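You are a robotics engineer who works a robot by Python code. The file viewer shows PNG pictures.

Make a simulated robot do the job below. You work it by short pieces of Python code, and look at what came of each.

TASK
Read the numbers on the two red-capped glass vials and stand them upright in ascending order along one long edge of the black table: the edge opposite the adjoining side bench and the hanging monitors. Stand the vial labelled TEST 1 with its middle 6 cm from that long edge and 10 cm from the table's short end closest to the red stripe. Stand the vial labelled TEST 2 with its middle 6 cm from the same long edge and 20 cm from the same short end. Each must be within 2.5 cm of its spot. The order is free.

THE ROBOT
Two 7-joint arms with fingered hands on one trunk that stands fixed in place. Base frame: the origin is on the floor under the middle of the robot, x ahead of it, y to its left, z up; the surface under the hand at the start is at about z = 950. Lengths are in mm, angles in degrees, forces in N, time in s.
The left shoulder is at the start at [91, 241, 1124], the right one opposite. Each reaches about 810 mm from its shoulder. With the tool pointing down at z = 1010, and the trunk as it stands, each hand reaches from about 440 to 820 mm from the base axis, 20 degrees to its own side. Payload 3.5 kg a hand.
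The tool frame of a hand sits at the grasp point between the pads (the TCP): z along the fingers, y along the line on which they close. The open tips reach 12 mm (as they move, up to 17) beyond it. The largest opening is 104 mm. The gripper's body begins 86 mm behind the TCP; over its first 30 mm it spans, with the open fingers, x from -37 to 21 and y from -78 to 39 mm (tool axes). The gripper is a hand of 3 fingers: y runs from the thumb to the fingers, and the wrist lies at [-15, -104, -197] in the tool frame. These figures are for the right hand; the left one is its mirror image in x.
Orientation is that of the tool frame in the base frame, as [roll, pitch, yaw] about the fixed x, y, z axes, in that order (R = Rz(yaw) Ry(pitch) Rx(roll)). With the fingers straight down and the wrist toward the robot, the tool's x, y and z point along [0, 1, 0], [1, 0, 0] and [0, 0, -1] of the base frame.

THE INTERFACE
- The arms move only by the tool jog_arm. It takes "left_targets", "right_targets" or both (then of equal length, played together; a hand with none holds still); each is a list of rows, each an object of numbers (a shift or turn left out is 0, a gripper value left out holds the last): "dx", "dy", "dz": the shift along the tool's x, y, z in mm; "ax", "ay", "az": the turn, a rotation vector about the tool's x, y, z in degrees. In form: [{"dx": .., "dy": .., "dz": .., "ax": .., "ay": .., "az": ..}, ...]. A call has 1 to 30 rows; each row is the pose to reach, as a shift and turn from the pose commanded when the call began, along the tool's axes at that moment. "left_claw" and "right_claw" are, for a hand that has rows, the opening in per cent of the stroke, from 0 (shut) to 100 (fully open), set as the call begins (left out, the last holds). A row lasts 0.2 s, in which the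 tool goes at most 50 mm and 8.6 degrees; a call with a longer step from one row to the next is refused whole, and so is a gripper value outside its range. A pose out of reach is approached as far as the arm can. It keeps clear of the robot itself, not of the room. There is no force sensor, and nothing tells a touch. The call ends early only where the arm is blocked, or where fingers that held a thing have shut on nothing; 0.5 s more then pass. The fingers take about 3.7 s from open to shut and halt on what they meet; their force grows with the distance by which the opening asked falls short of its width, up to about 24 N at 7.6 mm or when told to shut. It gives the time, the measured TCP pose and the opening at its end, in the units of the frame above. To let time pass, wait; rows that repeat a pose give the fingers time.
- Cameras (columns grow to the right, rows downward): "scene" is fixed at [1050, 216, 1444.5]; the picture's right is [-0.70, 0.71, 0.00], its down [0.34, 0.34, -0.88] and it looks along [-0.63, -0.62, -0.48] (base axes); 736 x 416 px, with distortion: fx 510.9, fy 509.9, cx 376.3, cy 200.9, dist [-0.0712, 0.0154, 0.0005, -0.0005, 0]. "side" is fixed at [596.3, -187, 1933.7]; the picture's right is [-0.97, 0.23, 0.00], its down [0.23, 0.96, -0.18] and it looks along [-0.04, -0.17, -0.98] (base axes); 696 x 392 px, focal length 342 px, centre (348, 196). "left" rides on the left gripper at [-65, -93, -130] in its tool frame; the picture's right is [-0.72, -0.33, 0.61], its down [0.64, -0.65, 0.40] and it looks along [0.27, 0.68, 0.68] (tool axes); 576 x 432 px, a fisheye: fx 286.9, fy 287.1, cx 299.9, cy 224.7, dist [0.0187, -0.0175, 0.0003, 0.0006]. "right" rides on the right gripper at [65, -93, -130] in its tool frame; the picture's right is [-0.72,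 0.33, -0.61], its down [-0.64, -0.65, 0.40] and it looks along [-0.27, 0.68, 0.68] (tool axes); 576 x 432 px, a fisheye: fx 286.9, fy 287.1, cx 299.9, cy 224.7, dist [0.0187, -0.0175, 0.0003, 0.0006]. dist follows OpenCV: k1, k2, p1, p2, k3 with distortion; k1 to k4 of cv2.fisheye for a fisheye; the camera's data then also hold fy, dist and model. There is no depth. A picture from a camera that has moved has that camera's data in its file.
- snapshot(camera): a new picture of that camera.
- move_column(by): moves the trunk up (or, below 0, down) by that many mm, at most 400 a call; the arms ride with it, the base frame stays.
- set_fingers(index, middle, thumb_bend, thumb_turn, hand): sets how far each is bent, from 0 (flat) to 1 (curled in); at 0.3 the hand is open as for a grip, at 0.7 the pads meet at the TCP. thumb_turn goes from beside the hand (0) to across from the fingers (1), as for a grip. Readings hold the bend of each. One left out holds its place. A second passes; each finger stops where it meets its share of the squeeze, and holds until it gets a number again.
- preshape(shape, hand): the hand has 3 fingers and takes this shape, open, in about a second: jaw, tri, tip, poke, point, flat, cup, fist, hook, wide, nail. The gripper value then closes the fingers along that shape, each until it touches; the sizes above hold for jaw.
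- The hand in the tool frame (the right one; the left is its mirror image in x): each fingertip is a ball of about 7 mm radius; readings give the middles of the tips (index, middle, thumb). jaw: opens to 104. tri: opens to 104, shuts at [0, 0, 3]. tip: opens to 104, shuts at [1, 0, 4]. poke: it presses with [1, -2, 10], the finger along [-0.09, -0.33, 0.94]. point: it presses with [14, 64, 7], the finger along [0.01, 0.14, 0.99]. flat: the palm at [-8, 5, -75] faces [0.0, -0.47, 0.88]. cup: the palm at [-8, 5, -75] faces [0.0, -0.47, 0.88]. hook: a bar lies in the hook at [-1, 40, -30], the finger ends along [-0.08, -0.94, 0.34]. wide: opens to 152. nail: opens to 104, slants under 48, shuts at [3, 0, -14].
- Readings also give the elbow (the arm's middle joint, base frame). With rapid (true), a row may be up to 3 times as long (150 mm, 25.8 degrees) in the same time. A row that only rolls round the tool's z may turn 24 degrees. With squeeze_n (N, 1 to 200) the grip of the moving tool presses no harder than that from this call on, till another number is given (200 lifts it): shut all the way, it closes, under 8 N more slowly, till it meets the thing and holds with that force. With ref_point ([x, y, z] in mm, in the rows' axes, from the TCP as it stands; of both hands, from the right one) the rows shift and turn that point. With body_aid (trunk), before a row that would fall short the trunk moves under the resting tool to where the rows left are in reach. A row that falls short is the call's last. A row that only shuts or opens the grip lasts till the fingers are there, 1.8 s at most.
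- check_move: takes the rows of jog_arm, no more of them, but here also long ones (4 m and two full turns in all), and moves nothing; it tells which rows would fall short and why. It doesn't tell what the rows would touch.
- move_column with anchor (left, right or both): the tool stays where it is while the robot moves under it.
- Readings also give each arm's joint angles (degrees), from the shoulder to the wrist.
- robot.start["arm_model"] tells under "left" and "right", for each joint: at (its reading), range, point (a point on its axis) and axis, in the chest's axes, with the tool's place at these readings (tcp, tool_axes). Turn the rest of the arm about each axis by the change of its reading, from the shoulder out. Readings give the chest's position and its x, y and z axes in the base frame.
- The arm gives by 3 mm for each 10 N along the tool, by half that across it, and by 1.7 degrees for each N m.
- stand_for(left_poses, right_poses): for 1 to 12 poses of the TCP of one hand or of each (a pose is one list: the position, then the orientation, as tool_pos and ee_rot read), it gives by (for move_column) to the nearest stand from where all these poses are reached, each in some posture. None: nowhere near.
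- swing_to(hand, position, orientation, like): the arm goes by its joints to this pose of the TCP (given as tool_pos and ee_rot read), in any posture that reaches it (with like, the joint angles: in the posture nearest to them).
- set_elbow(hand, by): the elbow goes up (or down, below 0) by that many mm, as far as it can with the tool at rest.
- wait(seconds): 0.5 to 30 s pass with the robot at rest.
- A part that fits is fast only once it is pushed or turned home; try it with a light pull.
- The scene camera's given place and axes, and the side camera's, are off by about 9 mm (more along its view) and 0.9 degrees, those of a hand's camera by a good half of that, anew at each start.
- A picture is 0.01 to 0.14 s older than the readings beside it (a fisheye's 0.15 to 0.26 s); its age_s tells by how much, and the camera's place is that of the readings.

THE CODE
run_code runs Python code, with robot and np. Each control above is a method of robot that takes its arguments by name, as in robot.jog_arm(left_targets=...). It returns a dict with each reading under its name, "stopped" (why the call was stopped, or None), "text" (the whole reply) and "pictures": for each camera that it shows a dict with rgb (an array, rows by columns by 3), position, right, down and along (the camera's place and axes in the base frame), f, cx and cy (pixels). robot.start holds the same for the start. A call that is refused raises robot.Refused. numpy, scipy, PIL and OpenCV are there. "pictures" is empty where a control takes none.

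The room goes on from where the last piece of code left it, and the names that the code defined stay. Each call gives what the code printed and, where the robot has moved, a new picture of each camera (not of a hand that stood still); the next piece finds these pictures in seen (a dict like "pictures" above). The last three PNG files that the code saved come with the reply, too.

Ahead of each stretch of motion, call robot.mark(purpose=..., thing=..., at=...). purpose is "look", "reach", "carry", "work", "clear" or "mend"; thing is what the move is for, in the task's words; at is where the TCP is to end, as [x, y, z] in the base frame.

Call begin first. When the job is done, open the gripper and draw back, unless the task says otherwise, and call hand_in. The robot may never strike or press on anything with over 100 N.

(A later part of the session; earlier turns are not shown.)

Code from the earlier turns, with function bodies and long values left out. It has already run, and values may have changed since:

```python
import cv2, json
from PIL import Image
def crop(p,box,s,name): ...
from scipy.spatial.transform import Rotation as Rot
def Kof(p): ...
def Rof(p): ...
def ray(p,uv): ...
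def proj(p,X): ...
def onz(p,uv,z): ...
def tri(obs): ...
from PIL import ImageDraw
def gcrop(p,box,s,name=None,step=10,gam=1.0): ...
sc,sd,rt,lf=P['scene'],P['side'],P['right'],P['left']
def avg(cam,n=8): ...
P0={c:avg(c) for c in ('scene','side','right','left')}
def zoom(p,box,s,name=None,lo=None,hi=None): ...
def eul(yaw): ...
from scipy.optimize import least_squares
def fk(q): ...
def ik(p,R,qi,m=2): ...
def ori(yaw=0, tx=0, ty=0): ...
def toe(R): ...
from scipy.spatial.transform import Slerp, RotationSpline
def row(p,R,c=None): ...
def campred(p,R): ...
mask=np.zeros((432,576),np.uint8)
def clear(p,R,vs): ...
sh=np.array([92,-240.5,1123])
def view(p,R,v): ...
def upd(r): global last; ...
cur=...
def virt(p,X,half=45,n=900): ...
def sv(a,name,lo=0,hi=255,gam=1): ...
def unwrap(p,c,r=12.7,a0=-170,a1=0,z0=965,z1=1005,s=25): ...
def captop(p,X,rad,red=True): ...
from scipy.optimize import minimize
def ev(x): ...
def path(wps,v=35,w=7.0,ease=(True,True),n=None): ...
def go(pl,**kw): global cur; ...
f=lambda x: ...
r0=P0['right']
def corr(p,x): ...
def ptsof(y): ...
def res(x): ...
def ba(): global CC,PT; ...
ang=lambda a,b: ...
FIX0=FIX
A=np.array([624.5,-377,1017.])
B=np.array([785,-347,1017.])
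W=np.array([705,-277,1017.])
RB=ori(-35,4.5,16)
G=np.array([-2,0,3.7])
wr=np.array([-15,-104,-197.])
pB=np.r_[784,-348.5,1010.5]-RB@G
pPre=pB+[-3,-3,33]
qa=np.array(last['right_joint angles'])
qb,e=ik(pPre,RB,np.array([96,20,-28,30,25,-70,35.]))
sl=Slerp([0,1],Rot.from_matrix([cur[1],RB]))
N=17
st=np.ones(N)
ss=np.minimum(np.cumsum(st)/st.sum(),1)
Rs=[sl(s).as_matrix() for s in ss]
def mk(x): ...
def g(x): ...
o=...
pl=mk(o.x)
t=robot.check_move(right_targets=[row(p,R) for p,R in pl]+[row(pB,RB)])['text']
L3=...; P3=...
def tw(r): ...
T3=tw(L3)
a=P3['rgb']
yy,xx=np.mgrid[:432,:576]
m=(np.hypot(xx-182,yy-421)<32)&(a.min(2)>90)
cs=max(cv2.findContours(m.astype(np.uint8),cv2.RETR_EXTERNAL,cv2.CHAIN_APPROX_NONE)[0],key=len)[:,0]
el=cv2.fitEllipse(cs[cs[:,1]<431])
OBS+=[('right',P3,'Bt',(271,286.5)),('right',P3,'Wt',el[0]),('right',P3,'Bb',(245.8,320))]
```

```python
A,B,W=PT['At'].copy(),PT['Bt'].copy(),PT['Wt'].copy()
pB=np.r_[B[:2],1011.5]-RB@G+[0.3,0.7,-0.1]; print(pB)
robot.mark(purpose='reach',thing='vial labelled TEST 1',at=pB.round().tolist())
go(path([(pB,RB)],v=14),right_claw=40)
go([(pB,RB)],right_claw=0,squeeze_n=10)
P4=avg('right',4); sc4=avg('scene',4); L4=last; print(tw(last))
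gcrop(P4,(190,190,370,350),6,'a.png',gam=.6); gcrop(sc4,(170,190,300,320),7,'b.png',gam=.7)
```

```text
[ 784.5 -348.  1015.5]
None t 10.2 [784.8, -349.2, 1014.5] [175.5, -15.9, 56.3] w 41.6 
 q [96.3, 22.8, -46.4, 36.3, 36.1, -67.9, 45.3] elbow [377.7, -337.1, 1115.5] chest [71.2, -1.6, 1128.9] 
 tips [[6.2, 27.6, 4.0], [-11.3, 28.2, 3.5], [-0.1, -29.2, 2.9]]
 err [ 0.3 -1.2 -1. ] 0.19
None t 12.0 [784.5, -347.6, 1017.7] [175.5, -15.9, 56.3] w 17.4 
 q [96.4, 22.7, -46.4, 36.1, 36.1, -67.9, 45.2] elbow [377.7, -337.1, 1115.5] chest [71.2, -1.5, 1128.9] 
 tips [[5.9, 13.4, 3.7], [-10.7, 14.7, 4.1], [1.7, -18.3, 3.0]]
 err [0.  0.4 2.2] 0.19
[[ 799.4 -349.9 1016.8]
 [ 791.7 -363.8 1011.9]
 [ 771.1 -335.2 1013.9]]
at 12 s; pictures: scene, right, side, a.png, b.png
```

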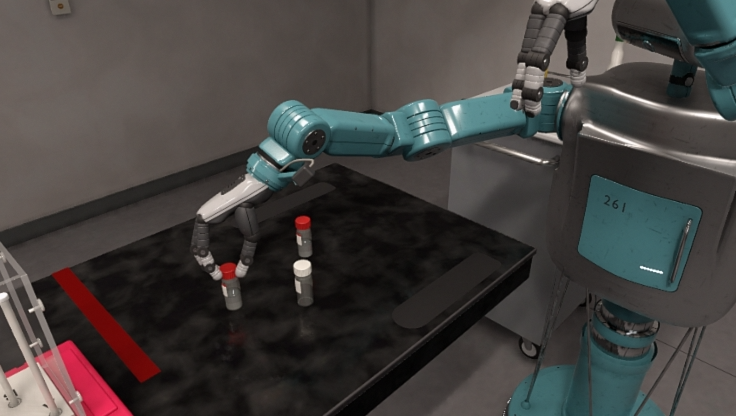

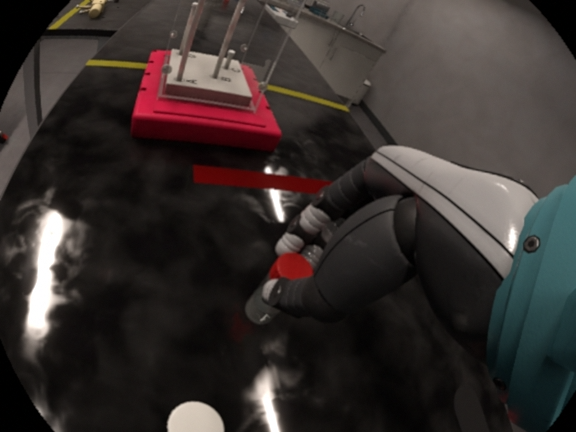

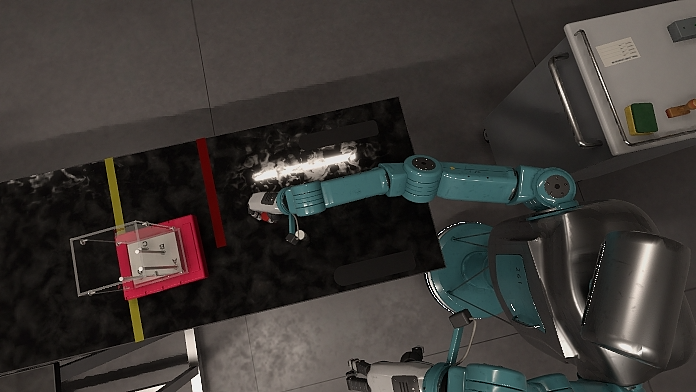

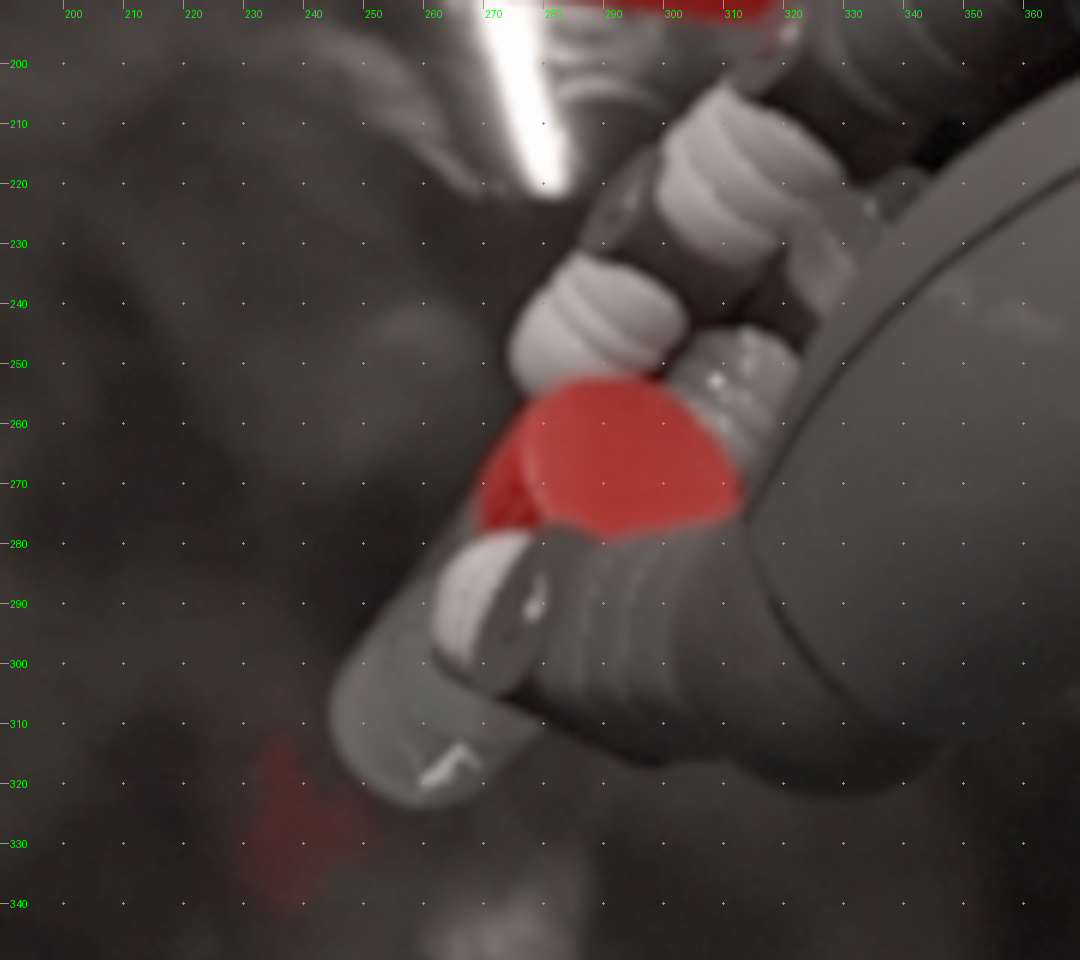

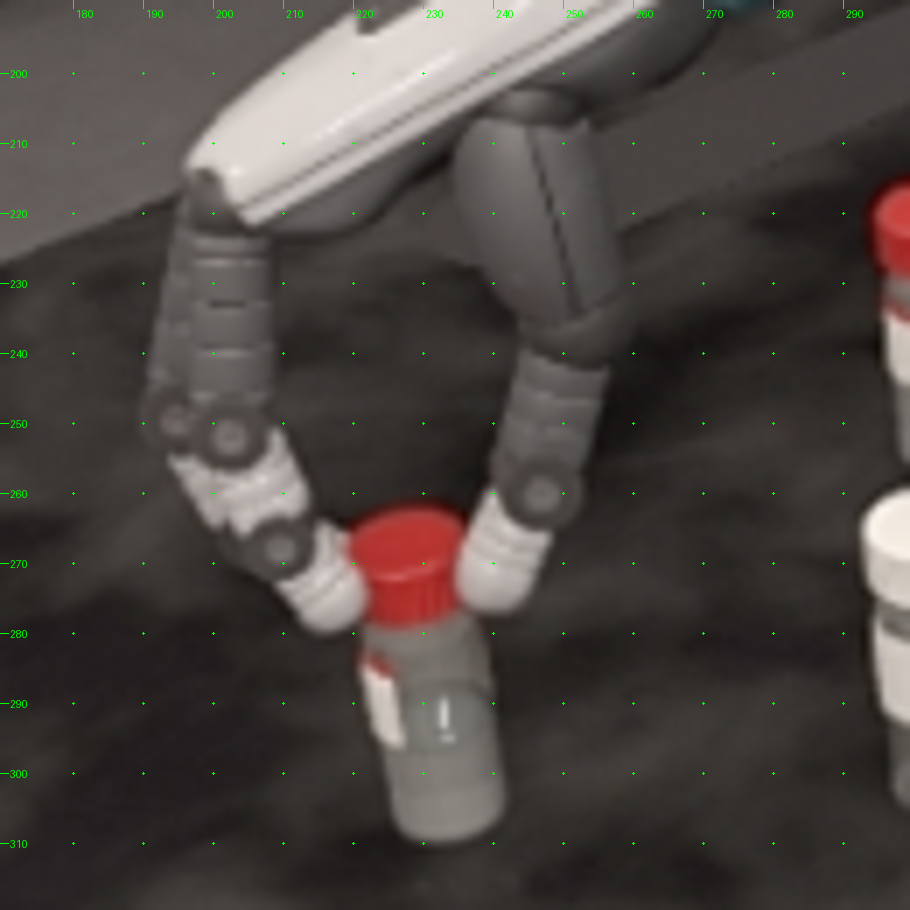

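```python
T1=np.array([429.5,-572.5]); p1=np.r_[T1+(pB[:2]-B[:2]),pB[2]]
pl=path([(pB+[-1,-1,16],RB,11),([755,-390,1058],RB,28),([660,-470,1065],RB,42),([470,-560,1055],RB,42),(p1+[0,0,14],RB,22)])
for p,R in pl: print(p,clear(p,R,[A,W]),round(np.linalg.norm(p[:2]-A[:2])))
t=robot.check_move(right_targets=[row(p,R) for p,R in pl]+[row(p1,RB)])['text']; print(t)
if 'every row' in t:
    robot.mark(purpose='carry',thing='vial labelled TEST 1',at=p1.round().tolist())
    go(pl)
    P5=avg('right',4); sc5=avg('scene',4); L5=last
    gcrop(P5,(190,190,370,350),6,'a.png',gam=.6); gcrop(sc5,(260,90,390,220),7,'b.png',gam=.7)
```

```text
[ 784.4 -348.1 1020.5] [ 54.7 100.6  40.2] 164
[ 783.5 -349.  1031.5] [ 65.7 104.1  45.2] 163
[ 774.2 -363.3 1046.2] [80.4 97.7 53.5] 152
[ 756.2 -388.5 1057.7] [91.8 85.1 72.6] 133
[ 731.9 -413.9 1061.4] [95.6 64.4 94.9] 114
[ 698.7 -442.2 1063.9] [ 98.1  50.4 126.8] 98
[ 663.4 -467.8 1065. ] [ 99.1  55.9 161.4] 97
[ 626.9 -489.5 1064.7] [ 98.8  77.  196.3] 110
[ 586.  -510.9 1063.5] [ 97.7 110.5 235.5] 137
[ 544.4 -530.5 1061.6] [ 95.8 148.9 275.2] 170
[ 506.4 -546.7 1059.1] [ 93.2 182.1 306.5] 204
[ 475.7 -558.2 1055.8] [ 90.  205.2 331.7] 232
[ 453.8 -565.1 1049.4] [ 83.6 221.5 349.1] 251
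[ 436.6 -569.8 1036.6] [ 70.8 233.9 362.2] 267
[ 430.1 -570.9 1029.5] [ 63.6 238.2 366.7] 272
every row is in reach
right fingertips at the last pose, as now bent (base frame): [[446.0, -573.0, 1014.0], [437.0, -587.0, 1010.0], [417.0, -559.0, 1012.0]]
None t 15.5 [429.5, -571.2, 1029.3] [175.5, -16.0, 56.3] w 17.7 
 q [67.7, 114.1, -53.3, 108.3, 90.4, -48.7, 43.5] elbow [14.6, -523.8, 1195.6] chest [71.0, -0.7, 1128.5] 
 tips [[5.9, 13.4, 3.7], [-10.7, 14.7, 4.1], [-0.2, -17.8, 2.6]]
 err [-0.6 -0.3 -0.2] 0.19
at 16 s; pictures: scene, right, side, a.png, b.png
```

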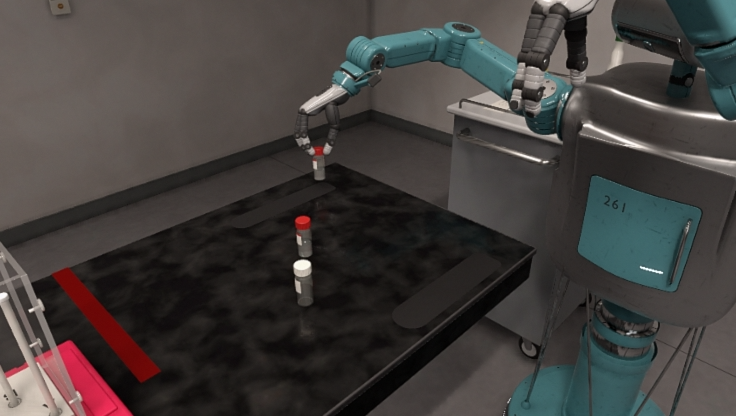

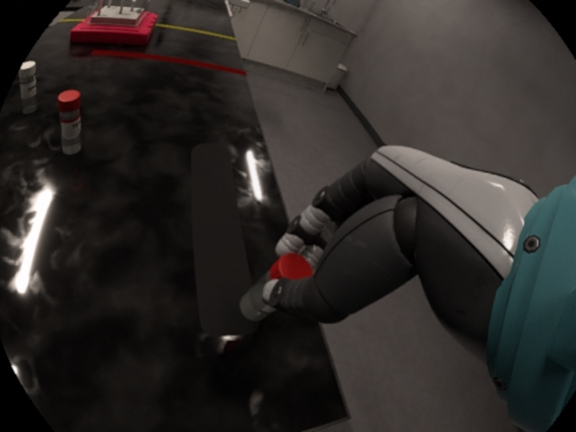

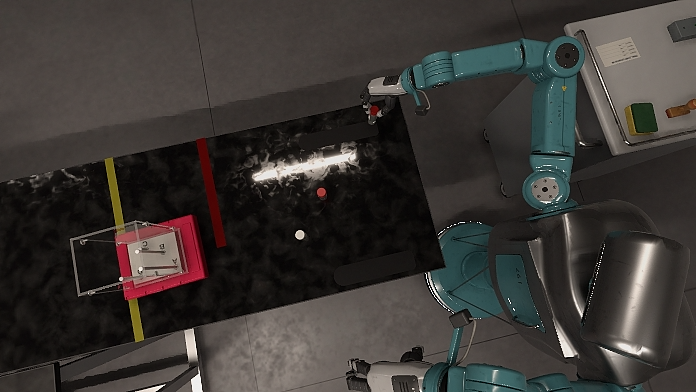

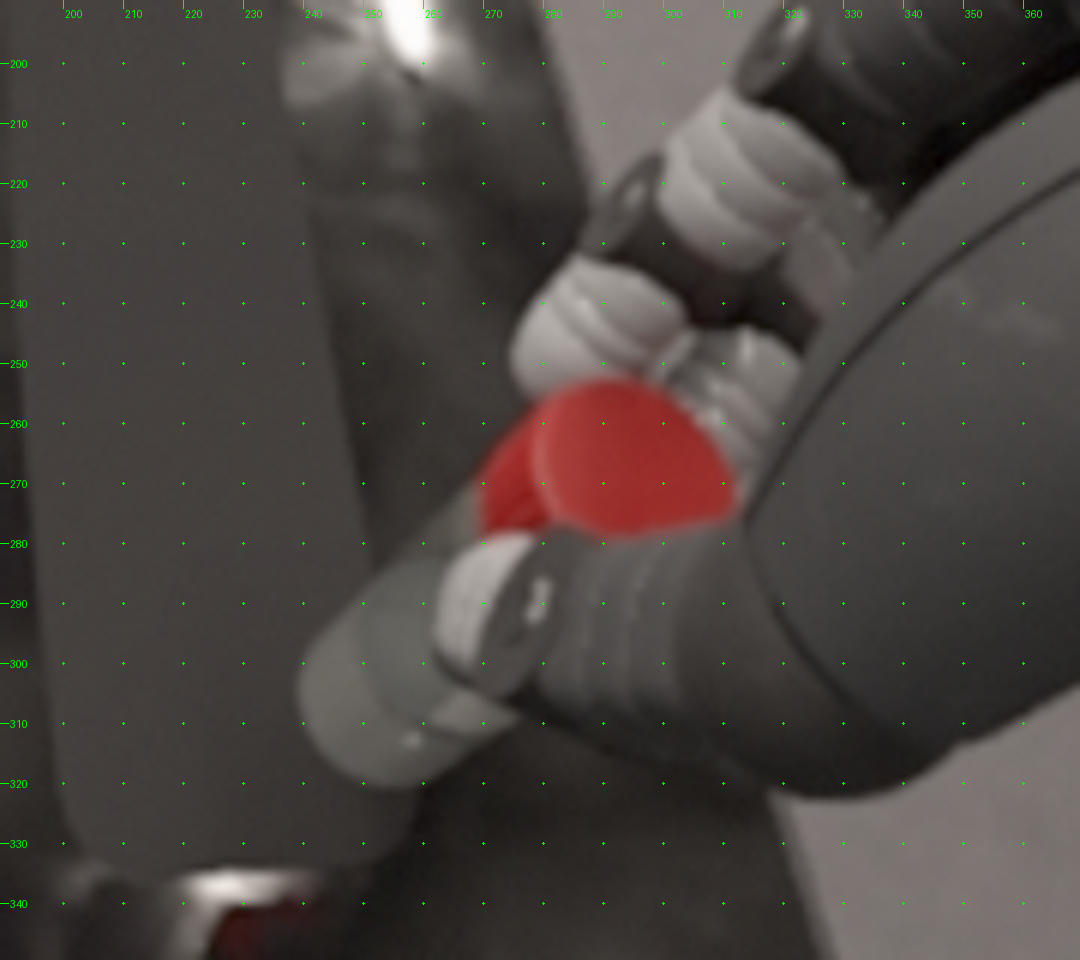

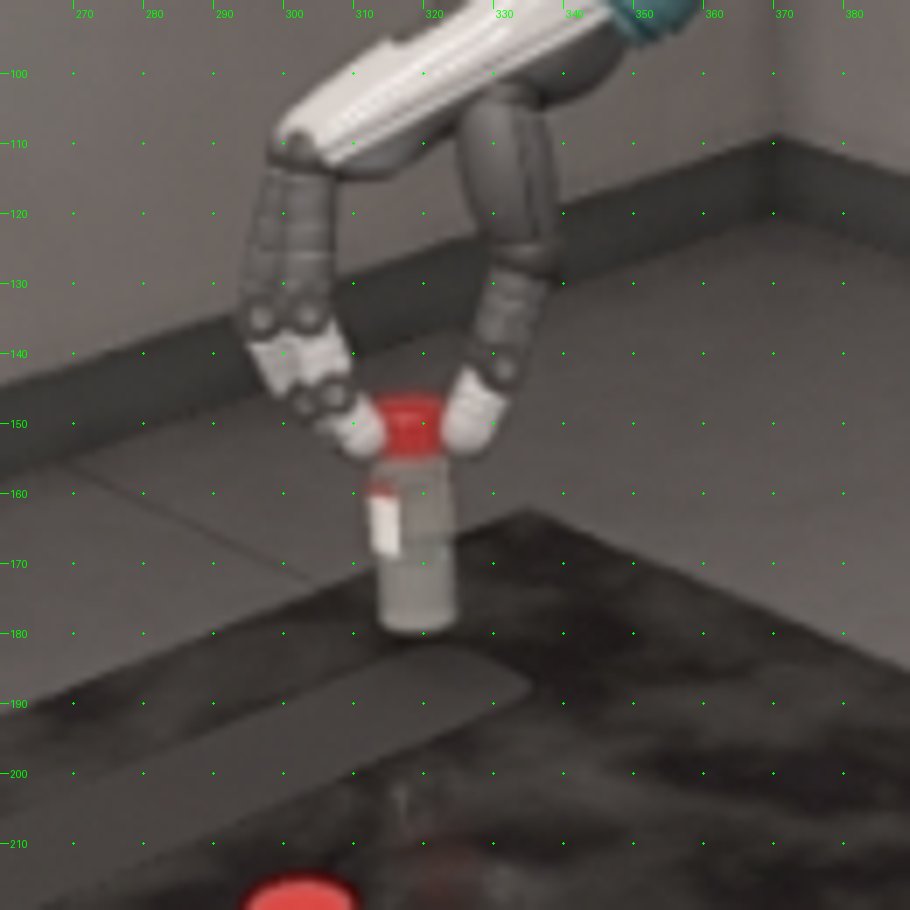

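```python
gcrop(P5,(290,370,380,432),10,'a.png',gam=.6)
c4=corr(P4,CC['right']); c5=corr(P5,CC['right']); s_=corr(sc,CC['scene'])
print('grasp: pred',proj(c4,[PT['Bt'],PT['Bb']]))
for uv in [(350,417),(328,348),(288,221),(246,75),(306,431)]: print(uv,onz(c5,uv,950.4))
top,e1=tri([(c5,(295,268.5)),(s_,(318,147.5))]); bot,e2=tri([(c5,(253.8,305.5)),(s_,(319.2,177.7))]); print(top,e1,bot,e2)
print(tri([(c4,(294.3,268.5)),(s_,(227.3,267))]),tri([(c4,(259.3,308.8)),(s_,(233.3,304.6))]))
print('A',captop(P5,A,20)[0] if False else '',proj(c5,[A,W]))
gcrop(P5,(10,50,110,160),8,'b.png',gam=.6)
```

```text
grasp: pred [[294.1 269.4]
 [260.4 311.2]]
(350, 417) [ 327.9 -633.9  950.4]
(328, 348) [ 393.5 -633.8  950.4]
(288, 221) [ 537.5 -632.6  950.4]
(246, 75) [ 927.6 -634.5  950.4]
(306, 431) [ 328.6 -591.5  950.4]
[ 428.1 -571.7 1034.7] [1.0, 1.0] [ 433.4 -567.1  966.9] [0.9, 0.9]
(array([ 783.8, -348.9, 1019. ]), [0.6, 0.6]) (array([ 785.2, -348.2,  951.2]), [0.7, 0.7])
A  [[67.8 95.8]
 [25.7 65.4]]
at 16 s; pictures: a.png, b.png
```

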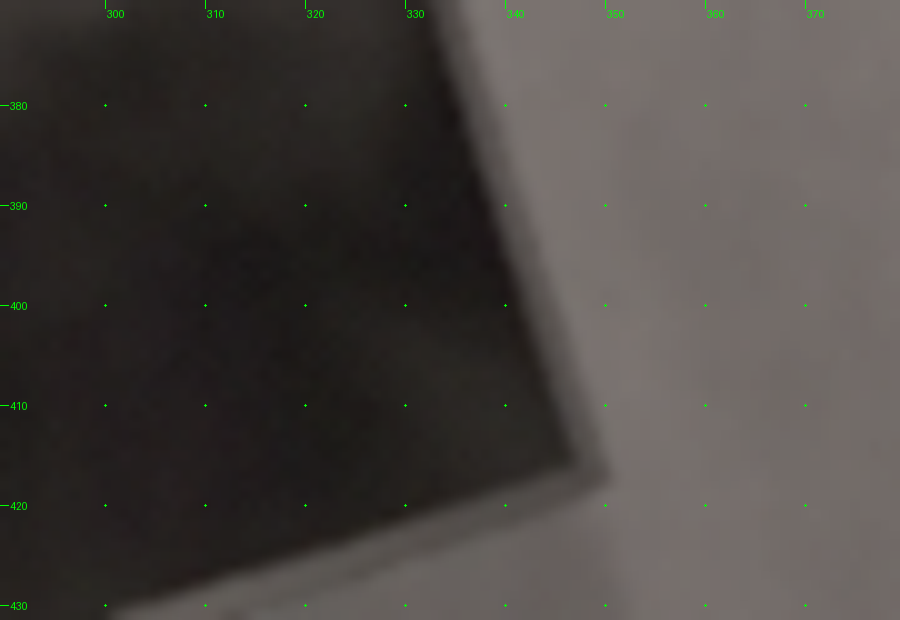

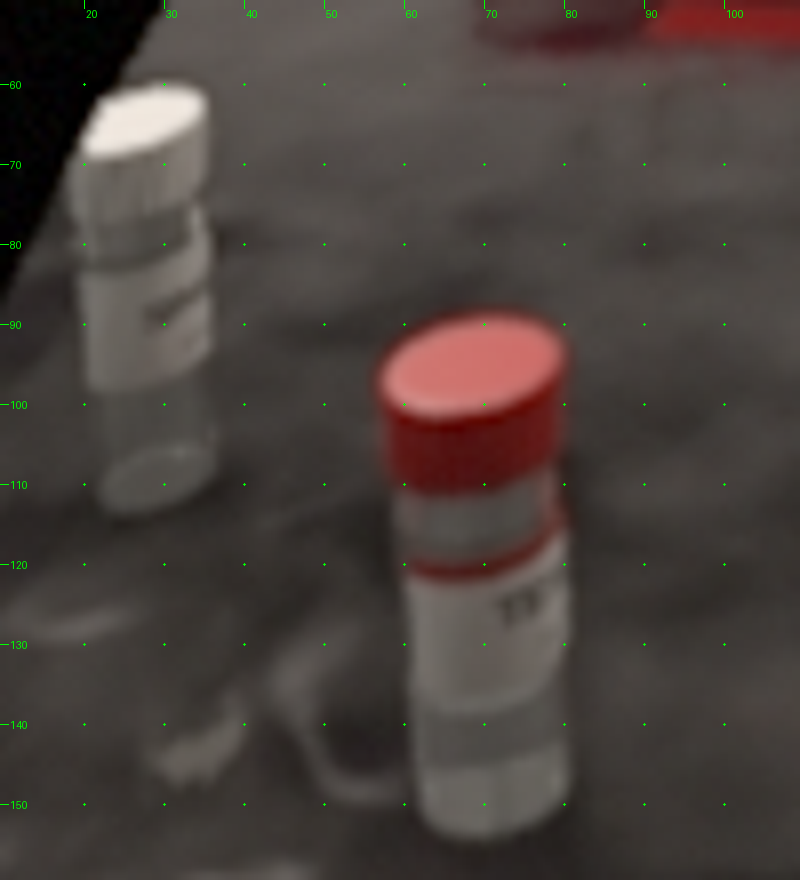

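```python
ax=np.array([4.4,4.1,-67.8]); ax/=np.linalg.norm(ax); rv=np.cross(ax,[0,0,-1])
R1=Rot.from_rotvec(rv).as_matrix()@RB
p1=np.array([429.3,-572,1014.6])
robot.mark(purpose='carry',thing='vial labelled TEST 1',at=p1.round().tolist())
go(path([(p1,R1)],v=5))
P6=avg('right',4); sc6=avg('scene',4)
gcrop(P6,(190,190,370,350),6,'a.png',gam=.6); gcrop(sc6,(260,90,390,220),7,'b.png',gam=.7)
print(proj(s_,[[428.5,-573,950.4],[428.5,-573,1018.3]]),proj(corr(P6,CC['right']),[[428.5,-573,950.4],[428.5,-573,1018.3]]))
```

```text
None t 16.7 [428.2, -572.0, 1015.4] [176.5, -11.2, 56.1] w 17.7 
 q [64.9, 112.7, -51.5, 109.3, 85.0, -51.3, 45.9] elbow [25.8, -529.0, 1195.9] chest [71.0, -0.6, 1128.6] 
 tips [[5.9, 13.4, 3.7], [-10.7, 14.7, 4.1], [0.1, -17.1, 3.0]]
 err [-1.1  0.   0.8] 0.2
[[319.2 182.8]
 [317.5 154.3]] [[253.5 309.6]
 [292.9 272.7]]
at 17 s; pictures: scene, right, side, a.png, b.png
```

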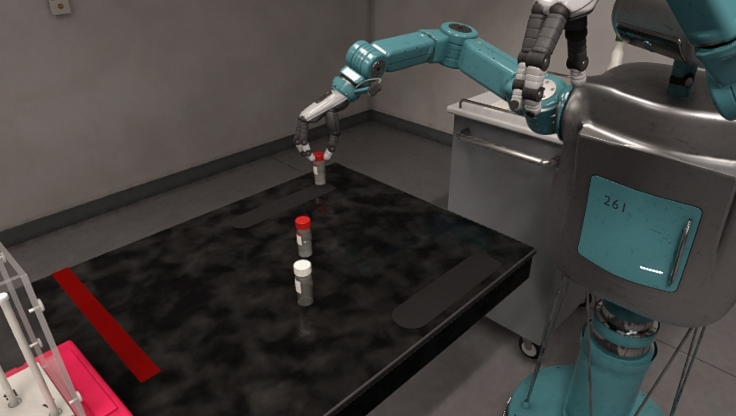

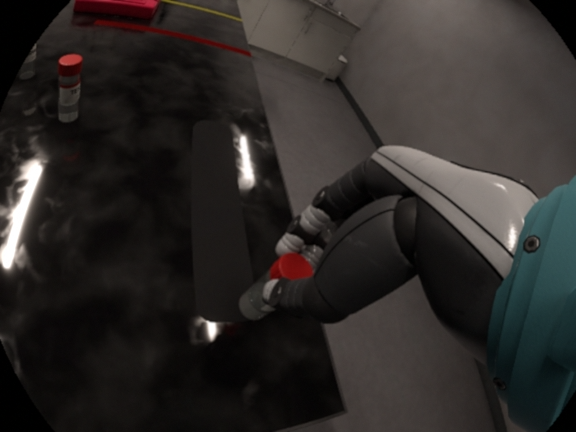

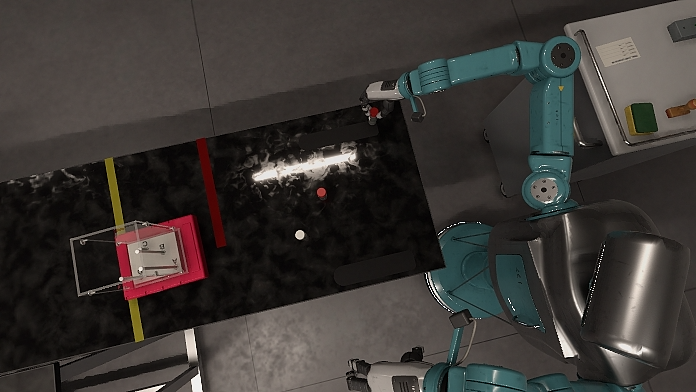

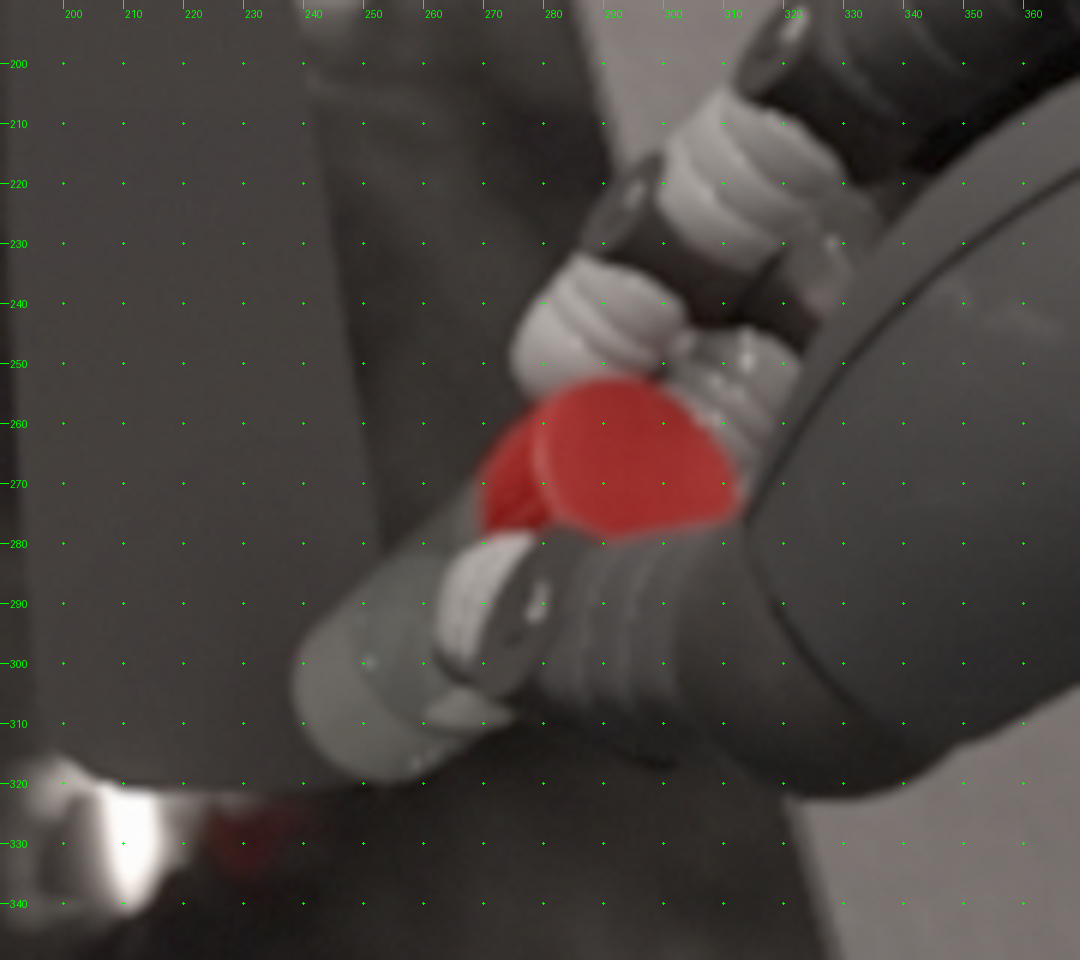

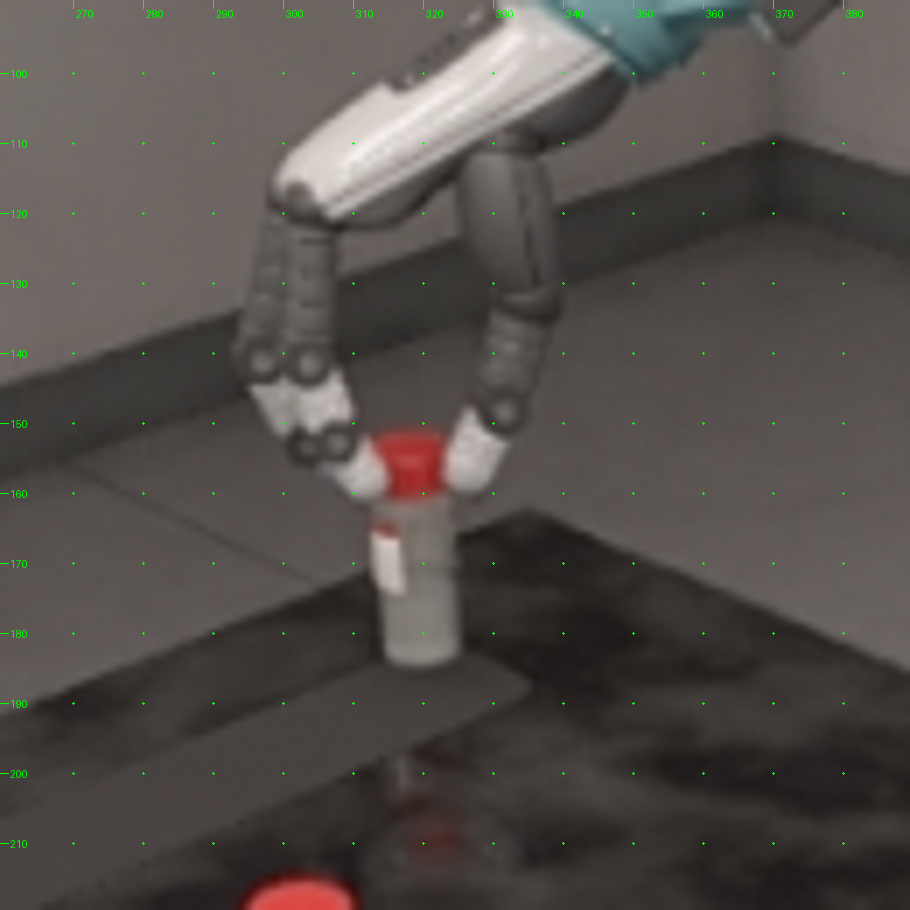

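```python
c6=corr(P6,CC['right'])
print(tri([(c6,(295.2,268.3)),(s_,(318,153.4))]),tri([(c6,(253,304.5)),(s_,(319.8,182.3))]))
print(onz(c6,(346.5,411),950.4),proj(c6,[A,PT['Ab']]))
print(proj(s_,[[429,-571,1012.3],[429,-571,950.4-61.9]]))
sc6=avg('scene',12)
red=lambda p:p['rgb'][...,0]-p['rgb'][...,1]
d=red(sc6)-red(P0['scene'])
for y0_,y1_ in((146,163),(201,217)):
    pr=d[y0_:y1_,316:321].mean(1) if y0_<180 else d[y0_:y1_,318:326].mean(1); print(pr,(np.maximum(pr,0)*np.arange(y0_,y1_)).sum()/np.maximum(pr,0).sum())
print(fk(np.array(L4['right_joint angles']))[0],fk(np.array(last['right_joint angles']))[0])
```

```text
(array([ 429. , -571.9, 1021.6]), [1.2, 1.2]) (array([ 430.5, -570.4,  954. ]), [1.5, 1.5])
[ 331.1 -635.3  950.4] [[ 67.8  62.2]
 [ 66.4 119. ]]
[[318.1 157.2]
 [321.  207.8]]
[ -0.1  -0.2  -0.4   1.4  12.7  41.6  79.1 102.8 109.4 108.3 105.  101.9  98.9  92.5  74.8  45.5  18.9] 155.9706973542842
[ 3.2  3.7  4.4  5.1  5.9  7.3  9.2 11.8 13.9 14.7 13.2 10.3  7.   4.6  2.9  2.4] 208.81612637243413
[ 783.6 -348.8 1015.6] [ 429.1 -572.4 1016.6]
at 17 s; pictures: none, as the robot has not moved
```

```python
L6=last
print(fk(np.array(L5['right_joint angles']))[0],fk(np.array(L6['right_joint angles']))[0])
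def ortho(p,x0,x1,y0,y1,z=950.4,s=4):
    X,Y=np.meshgrid(np.arange(x0,x1,1/s),np.arange(y1,y0,-1/s))
    uv=proj(p,np.c_[X.ravel(),Y.ravel(),np.full(X.size,z)]).reshape(*X.shape,2).astype(np.float32)
    return cv2.remap(p['rgb'].astype(np.float32),uv[...,0],uv[...,1],cv2.INTER_CUBIC)
def og(p,x0,x1,y0,y1,s=4,hi=90):
    im=Image.fromarray((np.clip(ortho(p,x0,x1,y0,y1,s=s)/hi,0,1)**.8*255).astype(np.uint8)); d=ImageDraw.Draw(im)
    for x in range(x0,x1,20):
        d.text(((x-x0)*s,0),str(x),fill=(0,255,0))
        for y in range(y1,y0,-20):
            d.ellipse([(x-x0)*s-1,(y1-y)*s-1,(x-x0)*s+1,(y1-y)*s+1],fill=(0,255,0)); 
            if x==x0: d.text((0,(y1-y)*s),str(y),fill=(0,255,0))
    d.ellipse([(430-12-x0)*s,(y1+571-12)*s,(430+12-x0)*s,(y1+571+12)*s],outline=(255,255,0))
    return np.array(im)
ims=[og(p,320,500,-640,-500) for p in (corr(r0,CC['right']),c5,c6,corr(P0['scene'],CC['scene']))]
Image.fromarray(np.vstack([np.hstack(ims[:2]),np.hstack(ims[2:])])).save('a.png')
zoom(P0['scene'],(385,245,510,335),10,'b.png',0,90)
# photometric pose of P6 against P5 on the table texture
X,Y=np.meshgrid(np.arange(322,700,2.),np.arange(-640,-330,2.)); Q=np.c_[X.ravel(),Y.ravel(),np.full(X.size,950.4)]
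def prep(p):
    g=np.log(p['rgb'].mean(2)+8).astype(np.float32); return cv2.GaussianBlur(g,(0,0),1.2)-cv2.GaussianBlur(g,(0,0),6), cv2.dilate((p['rgb'].max(2)>110).astype(np.uint8),np.ones((41,41)))
from scipy.ndimage import map_coordinates as mc
g5,b5=prep(P5); g6,b6=prep(P6); smp=lambda g,uv,o=1: mc(g,[uv[:,1],uv[:,0]],order=o,cval=0)
u5=proj(c5,Q);u6=proj(c6,Q)
hm=mask.copy(); cv2.circle(hm,(280,275),62,0,-1); cv2.circle(hm,(330,290),45,0,-1); cv2.rectangle(hm,(0,0),(100,165),0,-1); hm=cv2.erode(hm,np.ones((25,25)))
k=(smp(hm,u5,0)>0)&(smp(hm,u6,0)>0)&(smp(b5,u5,0)==0)&(smp(b6,u6,0)==0); Qk=Q[k]; v5=smp(g5,u5[k])
s=least_squares(lambda x:smp(g6.astype(float),proj(corr(c6,x),Qk))-v5,np.zeros(6),loss='soft_l1',f_scale=.02,diff_step=None,x_scale=[1,1,1,.2,.2,.2])
c6b=corr(c6,s.x); Rrel=Rof(c6b)@Rof(c5).T
print(k.sum(),s.x,'TCP shift',c6b['position']+Rrel@(np.array(L5['right_tool_pos'])-c5['position'])-np.array(L5['right_tool_pos']),'cmd',p1-np.array([430.1,-570.9,1029.5]))
```

```text
[ 429.1 -571.1 1029.9] [ 429.1 -572.4 1016.6]
11553 [ 0.6  3.  -0.8 -0.1 -0.2  0. ] TCP shift [ -2.5  -0.9 -15.1] cmd [ -0.8  -1.1 -14.9]
at 17 s; pictures: a.png, b.png
```

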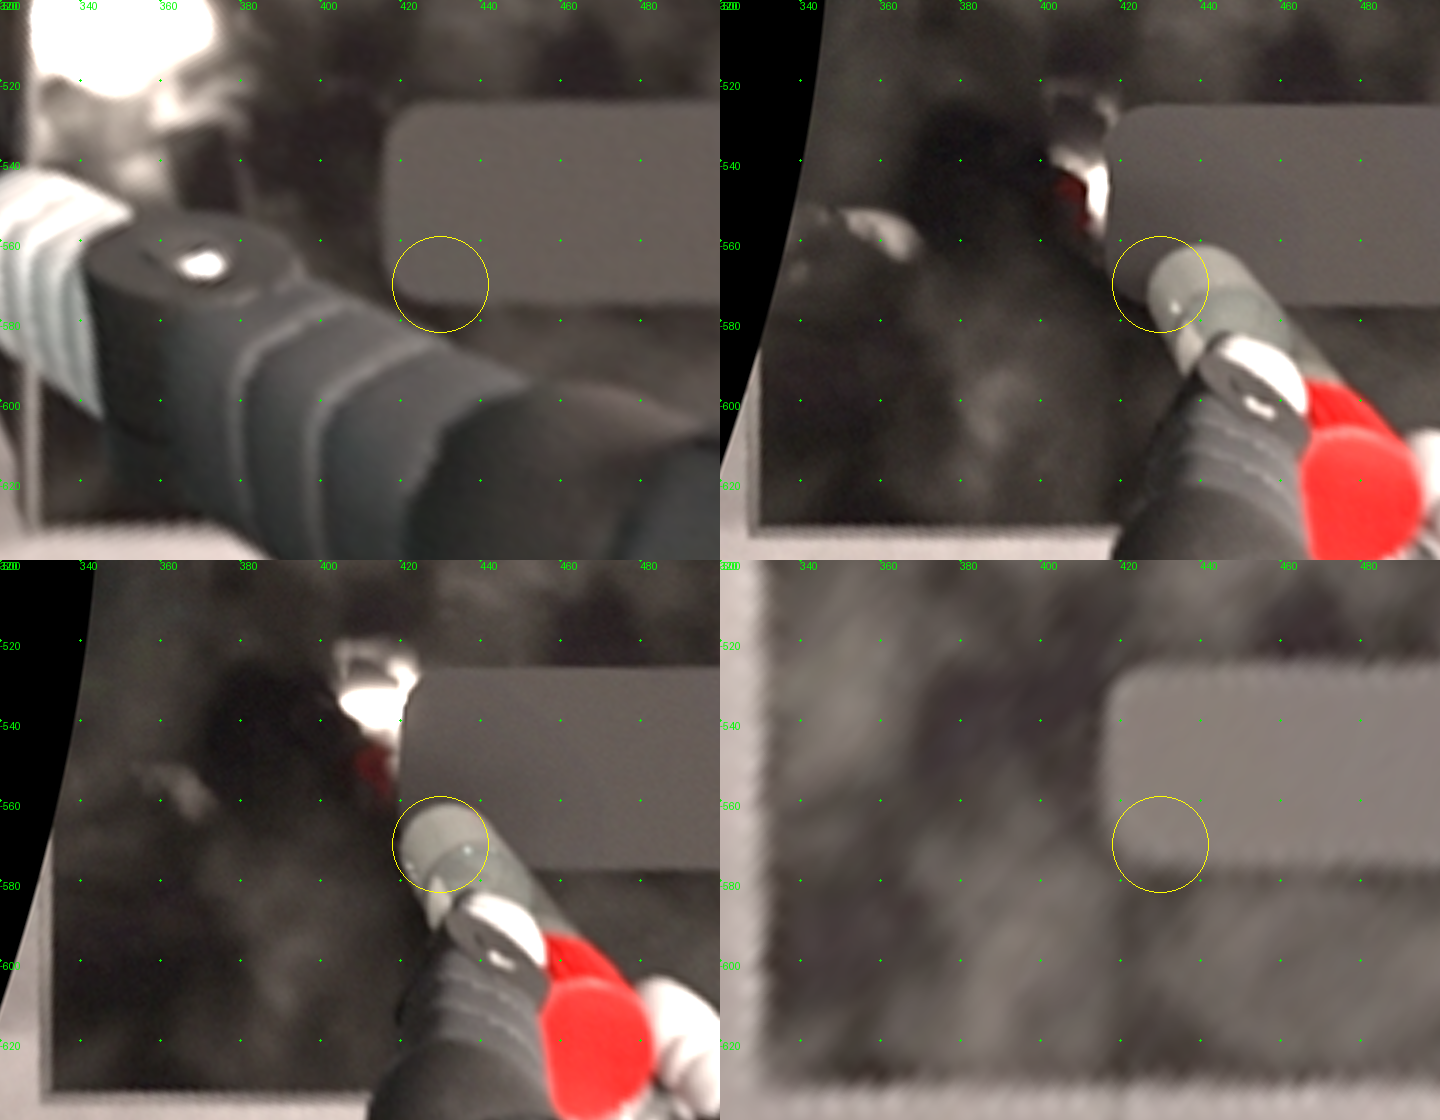

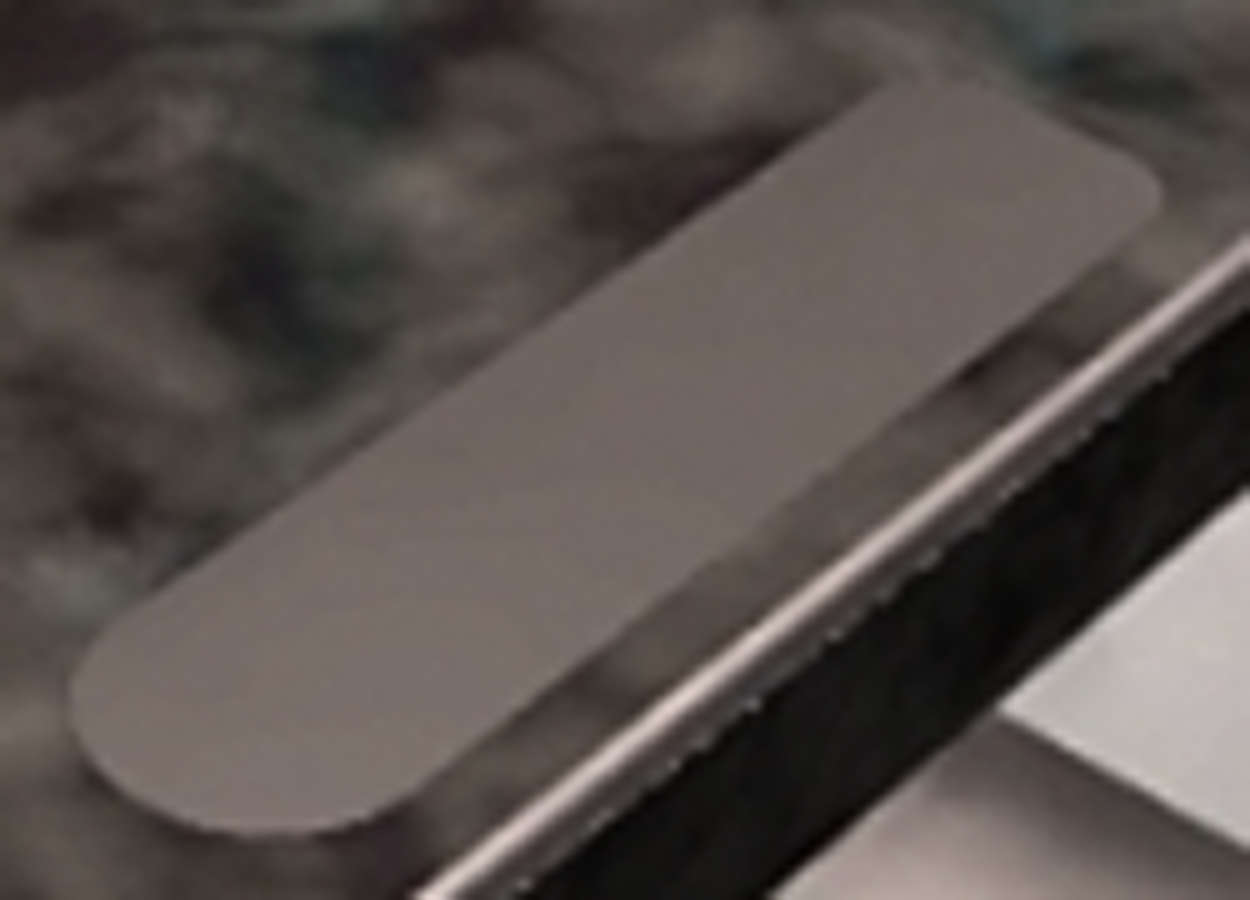

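```python
RA=ori(-33,0,0); G=np.array([-1.5,-0.5,3.7]); B1=np.array([429,-572,1018.3])
pA=np.r_[A[:2],1011.3]-RA@G; print(pA)
p1b=p1+[0,0,-1.2]
wps=[(p1+[0,0,26],R1,15),([470,-528,1062],ori(-34,3,8),35),([600,-402,1062],RA,42),(pA+[0,0,30],RA,25)]
t=robot.check_move(right_targets=[row(w[0],w[1]) for w in wps]+[row(pA,RA),row(pA+[0,0,30],RA),row([528,-573,1040],RA),row([528,-573,1014],RA)])['text']; print(t)
if 'every row' in t:
    robot.mark(purpose='clear',thing='vial labelled TEST 1',at=p1b.round().tolist())
    go([(p1b,R1)]*2,right_claw=50)
    if last['right_grip_width']>34:
        robot.mark(purpose='reach',thing='vial labelled TEST 2',at=pA.round().tolist())
        go(path(wps))
        P7=avg('right',4); sc7=avg('scene',4); L7=last
        gcrop(P7,(190,190,370,350),6,'a.png',gam=.6); gcrop(sc7,(250,135,380,265),7,'b.png',gam=.7)
        print(proj(corr(P7,CC['right']),[A,PT['Ab']]),proj(corr(campred(*cur),CC['right']),[A,PT['Ab']]),proj(s_,tw(last)))
```

```text
[ 624.3 -378.3 1015. ]
every row is in reach
right fingertips at the last pose, as now bent (base frame): [[543.0, -576.0, 1010.0], [535.0, -590.0, 1010.0], [514.0, -564.0, 1011.0]]
None t 17.7 [430.3, -571.4, 1013.4] [176.6, -11.2, 56.0] w 26.3 
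 q [64.8, 112.6, -51.8, 109.4, 84.8, -51.1, 46.1] elbow [26.0, -530.9, 1194.6] chest [71.1, -0.7, 1128.5] 
 tips [[6.8, 19.2, 4.4], [-11.9, 20.5, 3.8], [0.3, -21.5, 3.4]]
 err [1.  0.6 0. ] 0.2
at 18 s; pictures: scene, right, side
```

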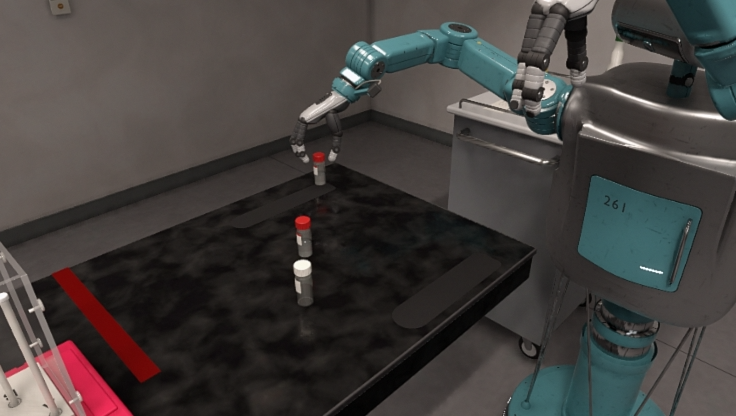

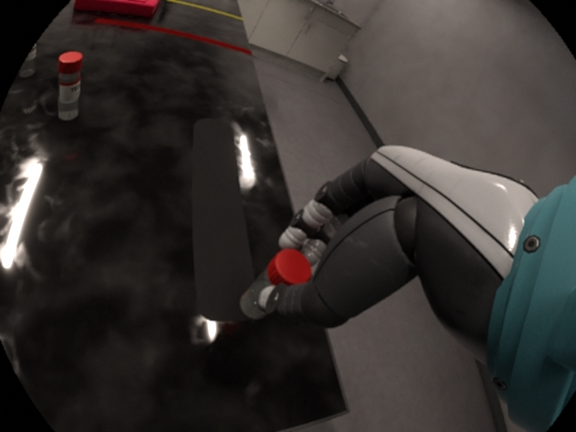

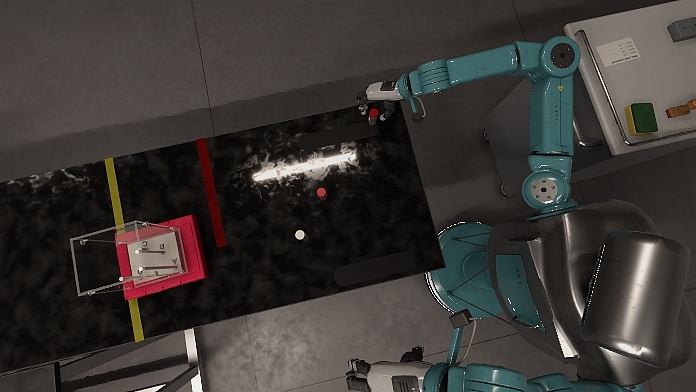

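```python
pl=path(wps)
print(np.array([clear(p,R,[A,B1,W]) for p,R in pl]))
robot.mark(purpose='reach',thing='vial labelled TEST 2',at=pA.round().tolist())
go(pl)
P7=avg('right',4); sc7=avg('scene',4); L7=last
gcrop(P7,(190,190,370,350),6,'a.png',gam=.6); gcrop(sc7,(250,135,380,265),7,'b.png',gam=.7)
print(proj(corr(P7,CC['right']),[A,PT['Ab']]),proj(corr(campred(*cur),CC['right']),[A,PT['Ab']]),proj(s_,tw(last)))
```

```text
[[ 55.9 239.3  13.5 367.9]
 [ 70.  239.8  15.6 368.2]
 [ 83.7 231.9  23.4 359.9]
 [ 95.9 196.1  45.4 323.1]
 [ 97.3 159.9  72.3 286.2]
 [ 97.7 119.6 108.7 244.4]
 [ 98.2  80.2 149.5 201.5]
 [ 98.6  50.1 188.  163.2]
 [ 98.9  36.4 218.1 134.2]
 [ 89.1  27.  238.5 111.6]
 [ 82.   22.2 246.5 102.2]]
None t 20.8 [623.5, -378.2, 1045.8] [-179.7, 0.2, 57.1] w 51.8 
 q [85.9, 43.0, -40.5, 86.1, 38.2, -106.3, 49.0] elbow [323.9, -435.7, 1082.0] chest [71.0, -0.7, 1128.8] 
 tips [[5.7, 33.0, 4.1], [-11.4, 32.2, 4.1], [-0.6, -33.9, 2.8]]
 err [-0.8  0.1  0.8] 0.37
[[268.2 281.4]
 [227.5 300.2]] [[268.3 282.4]
 [227.7 301.5]] [[281.3 211.2]
 [281.1 206.1]
 [321.9 204. ]]
at 21 s; pictures: scene, right, side, a.png, b.png
```

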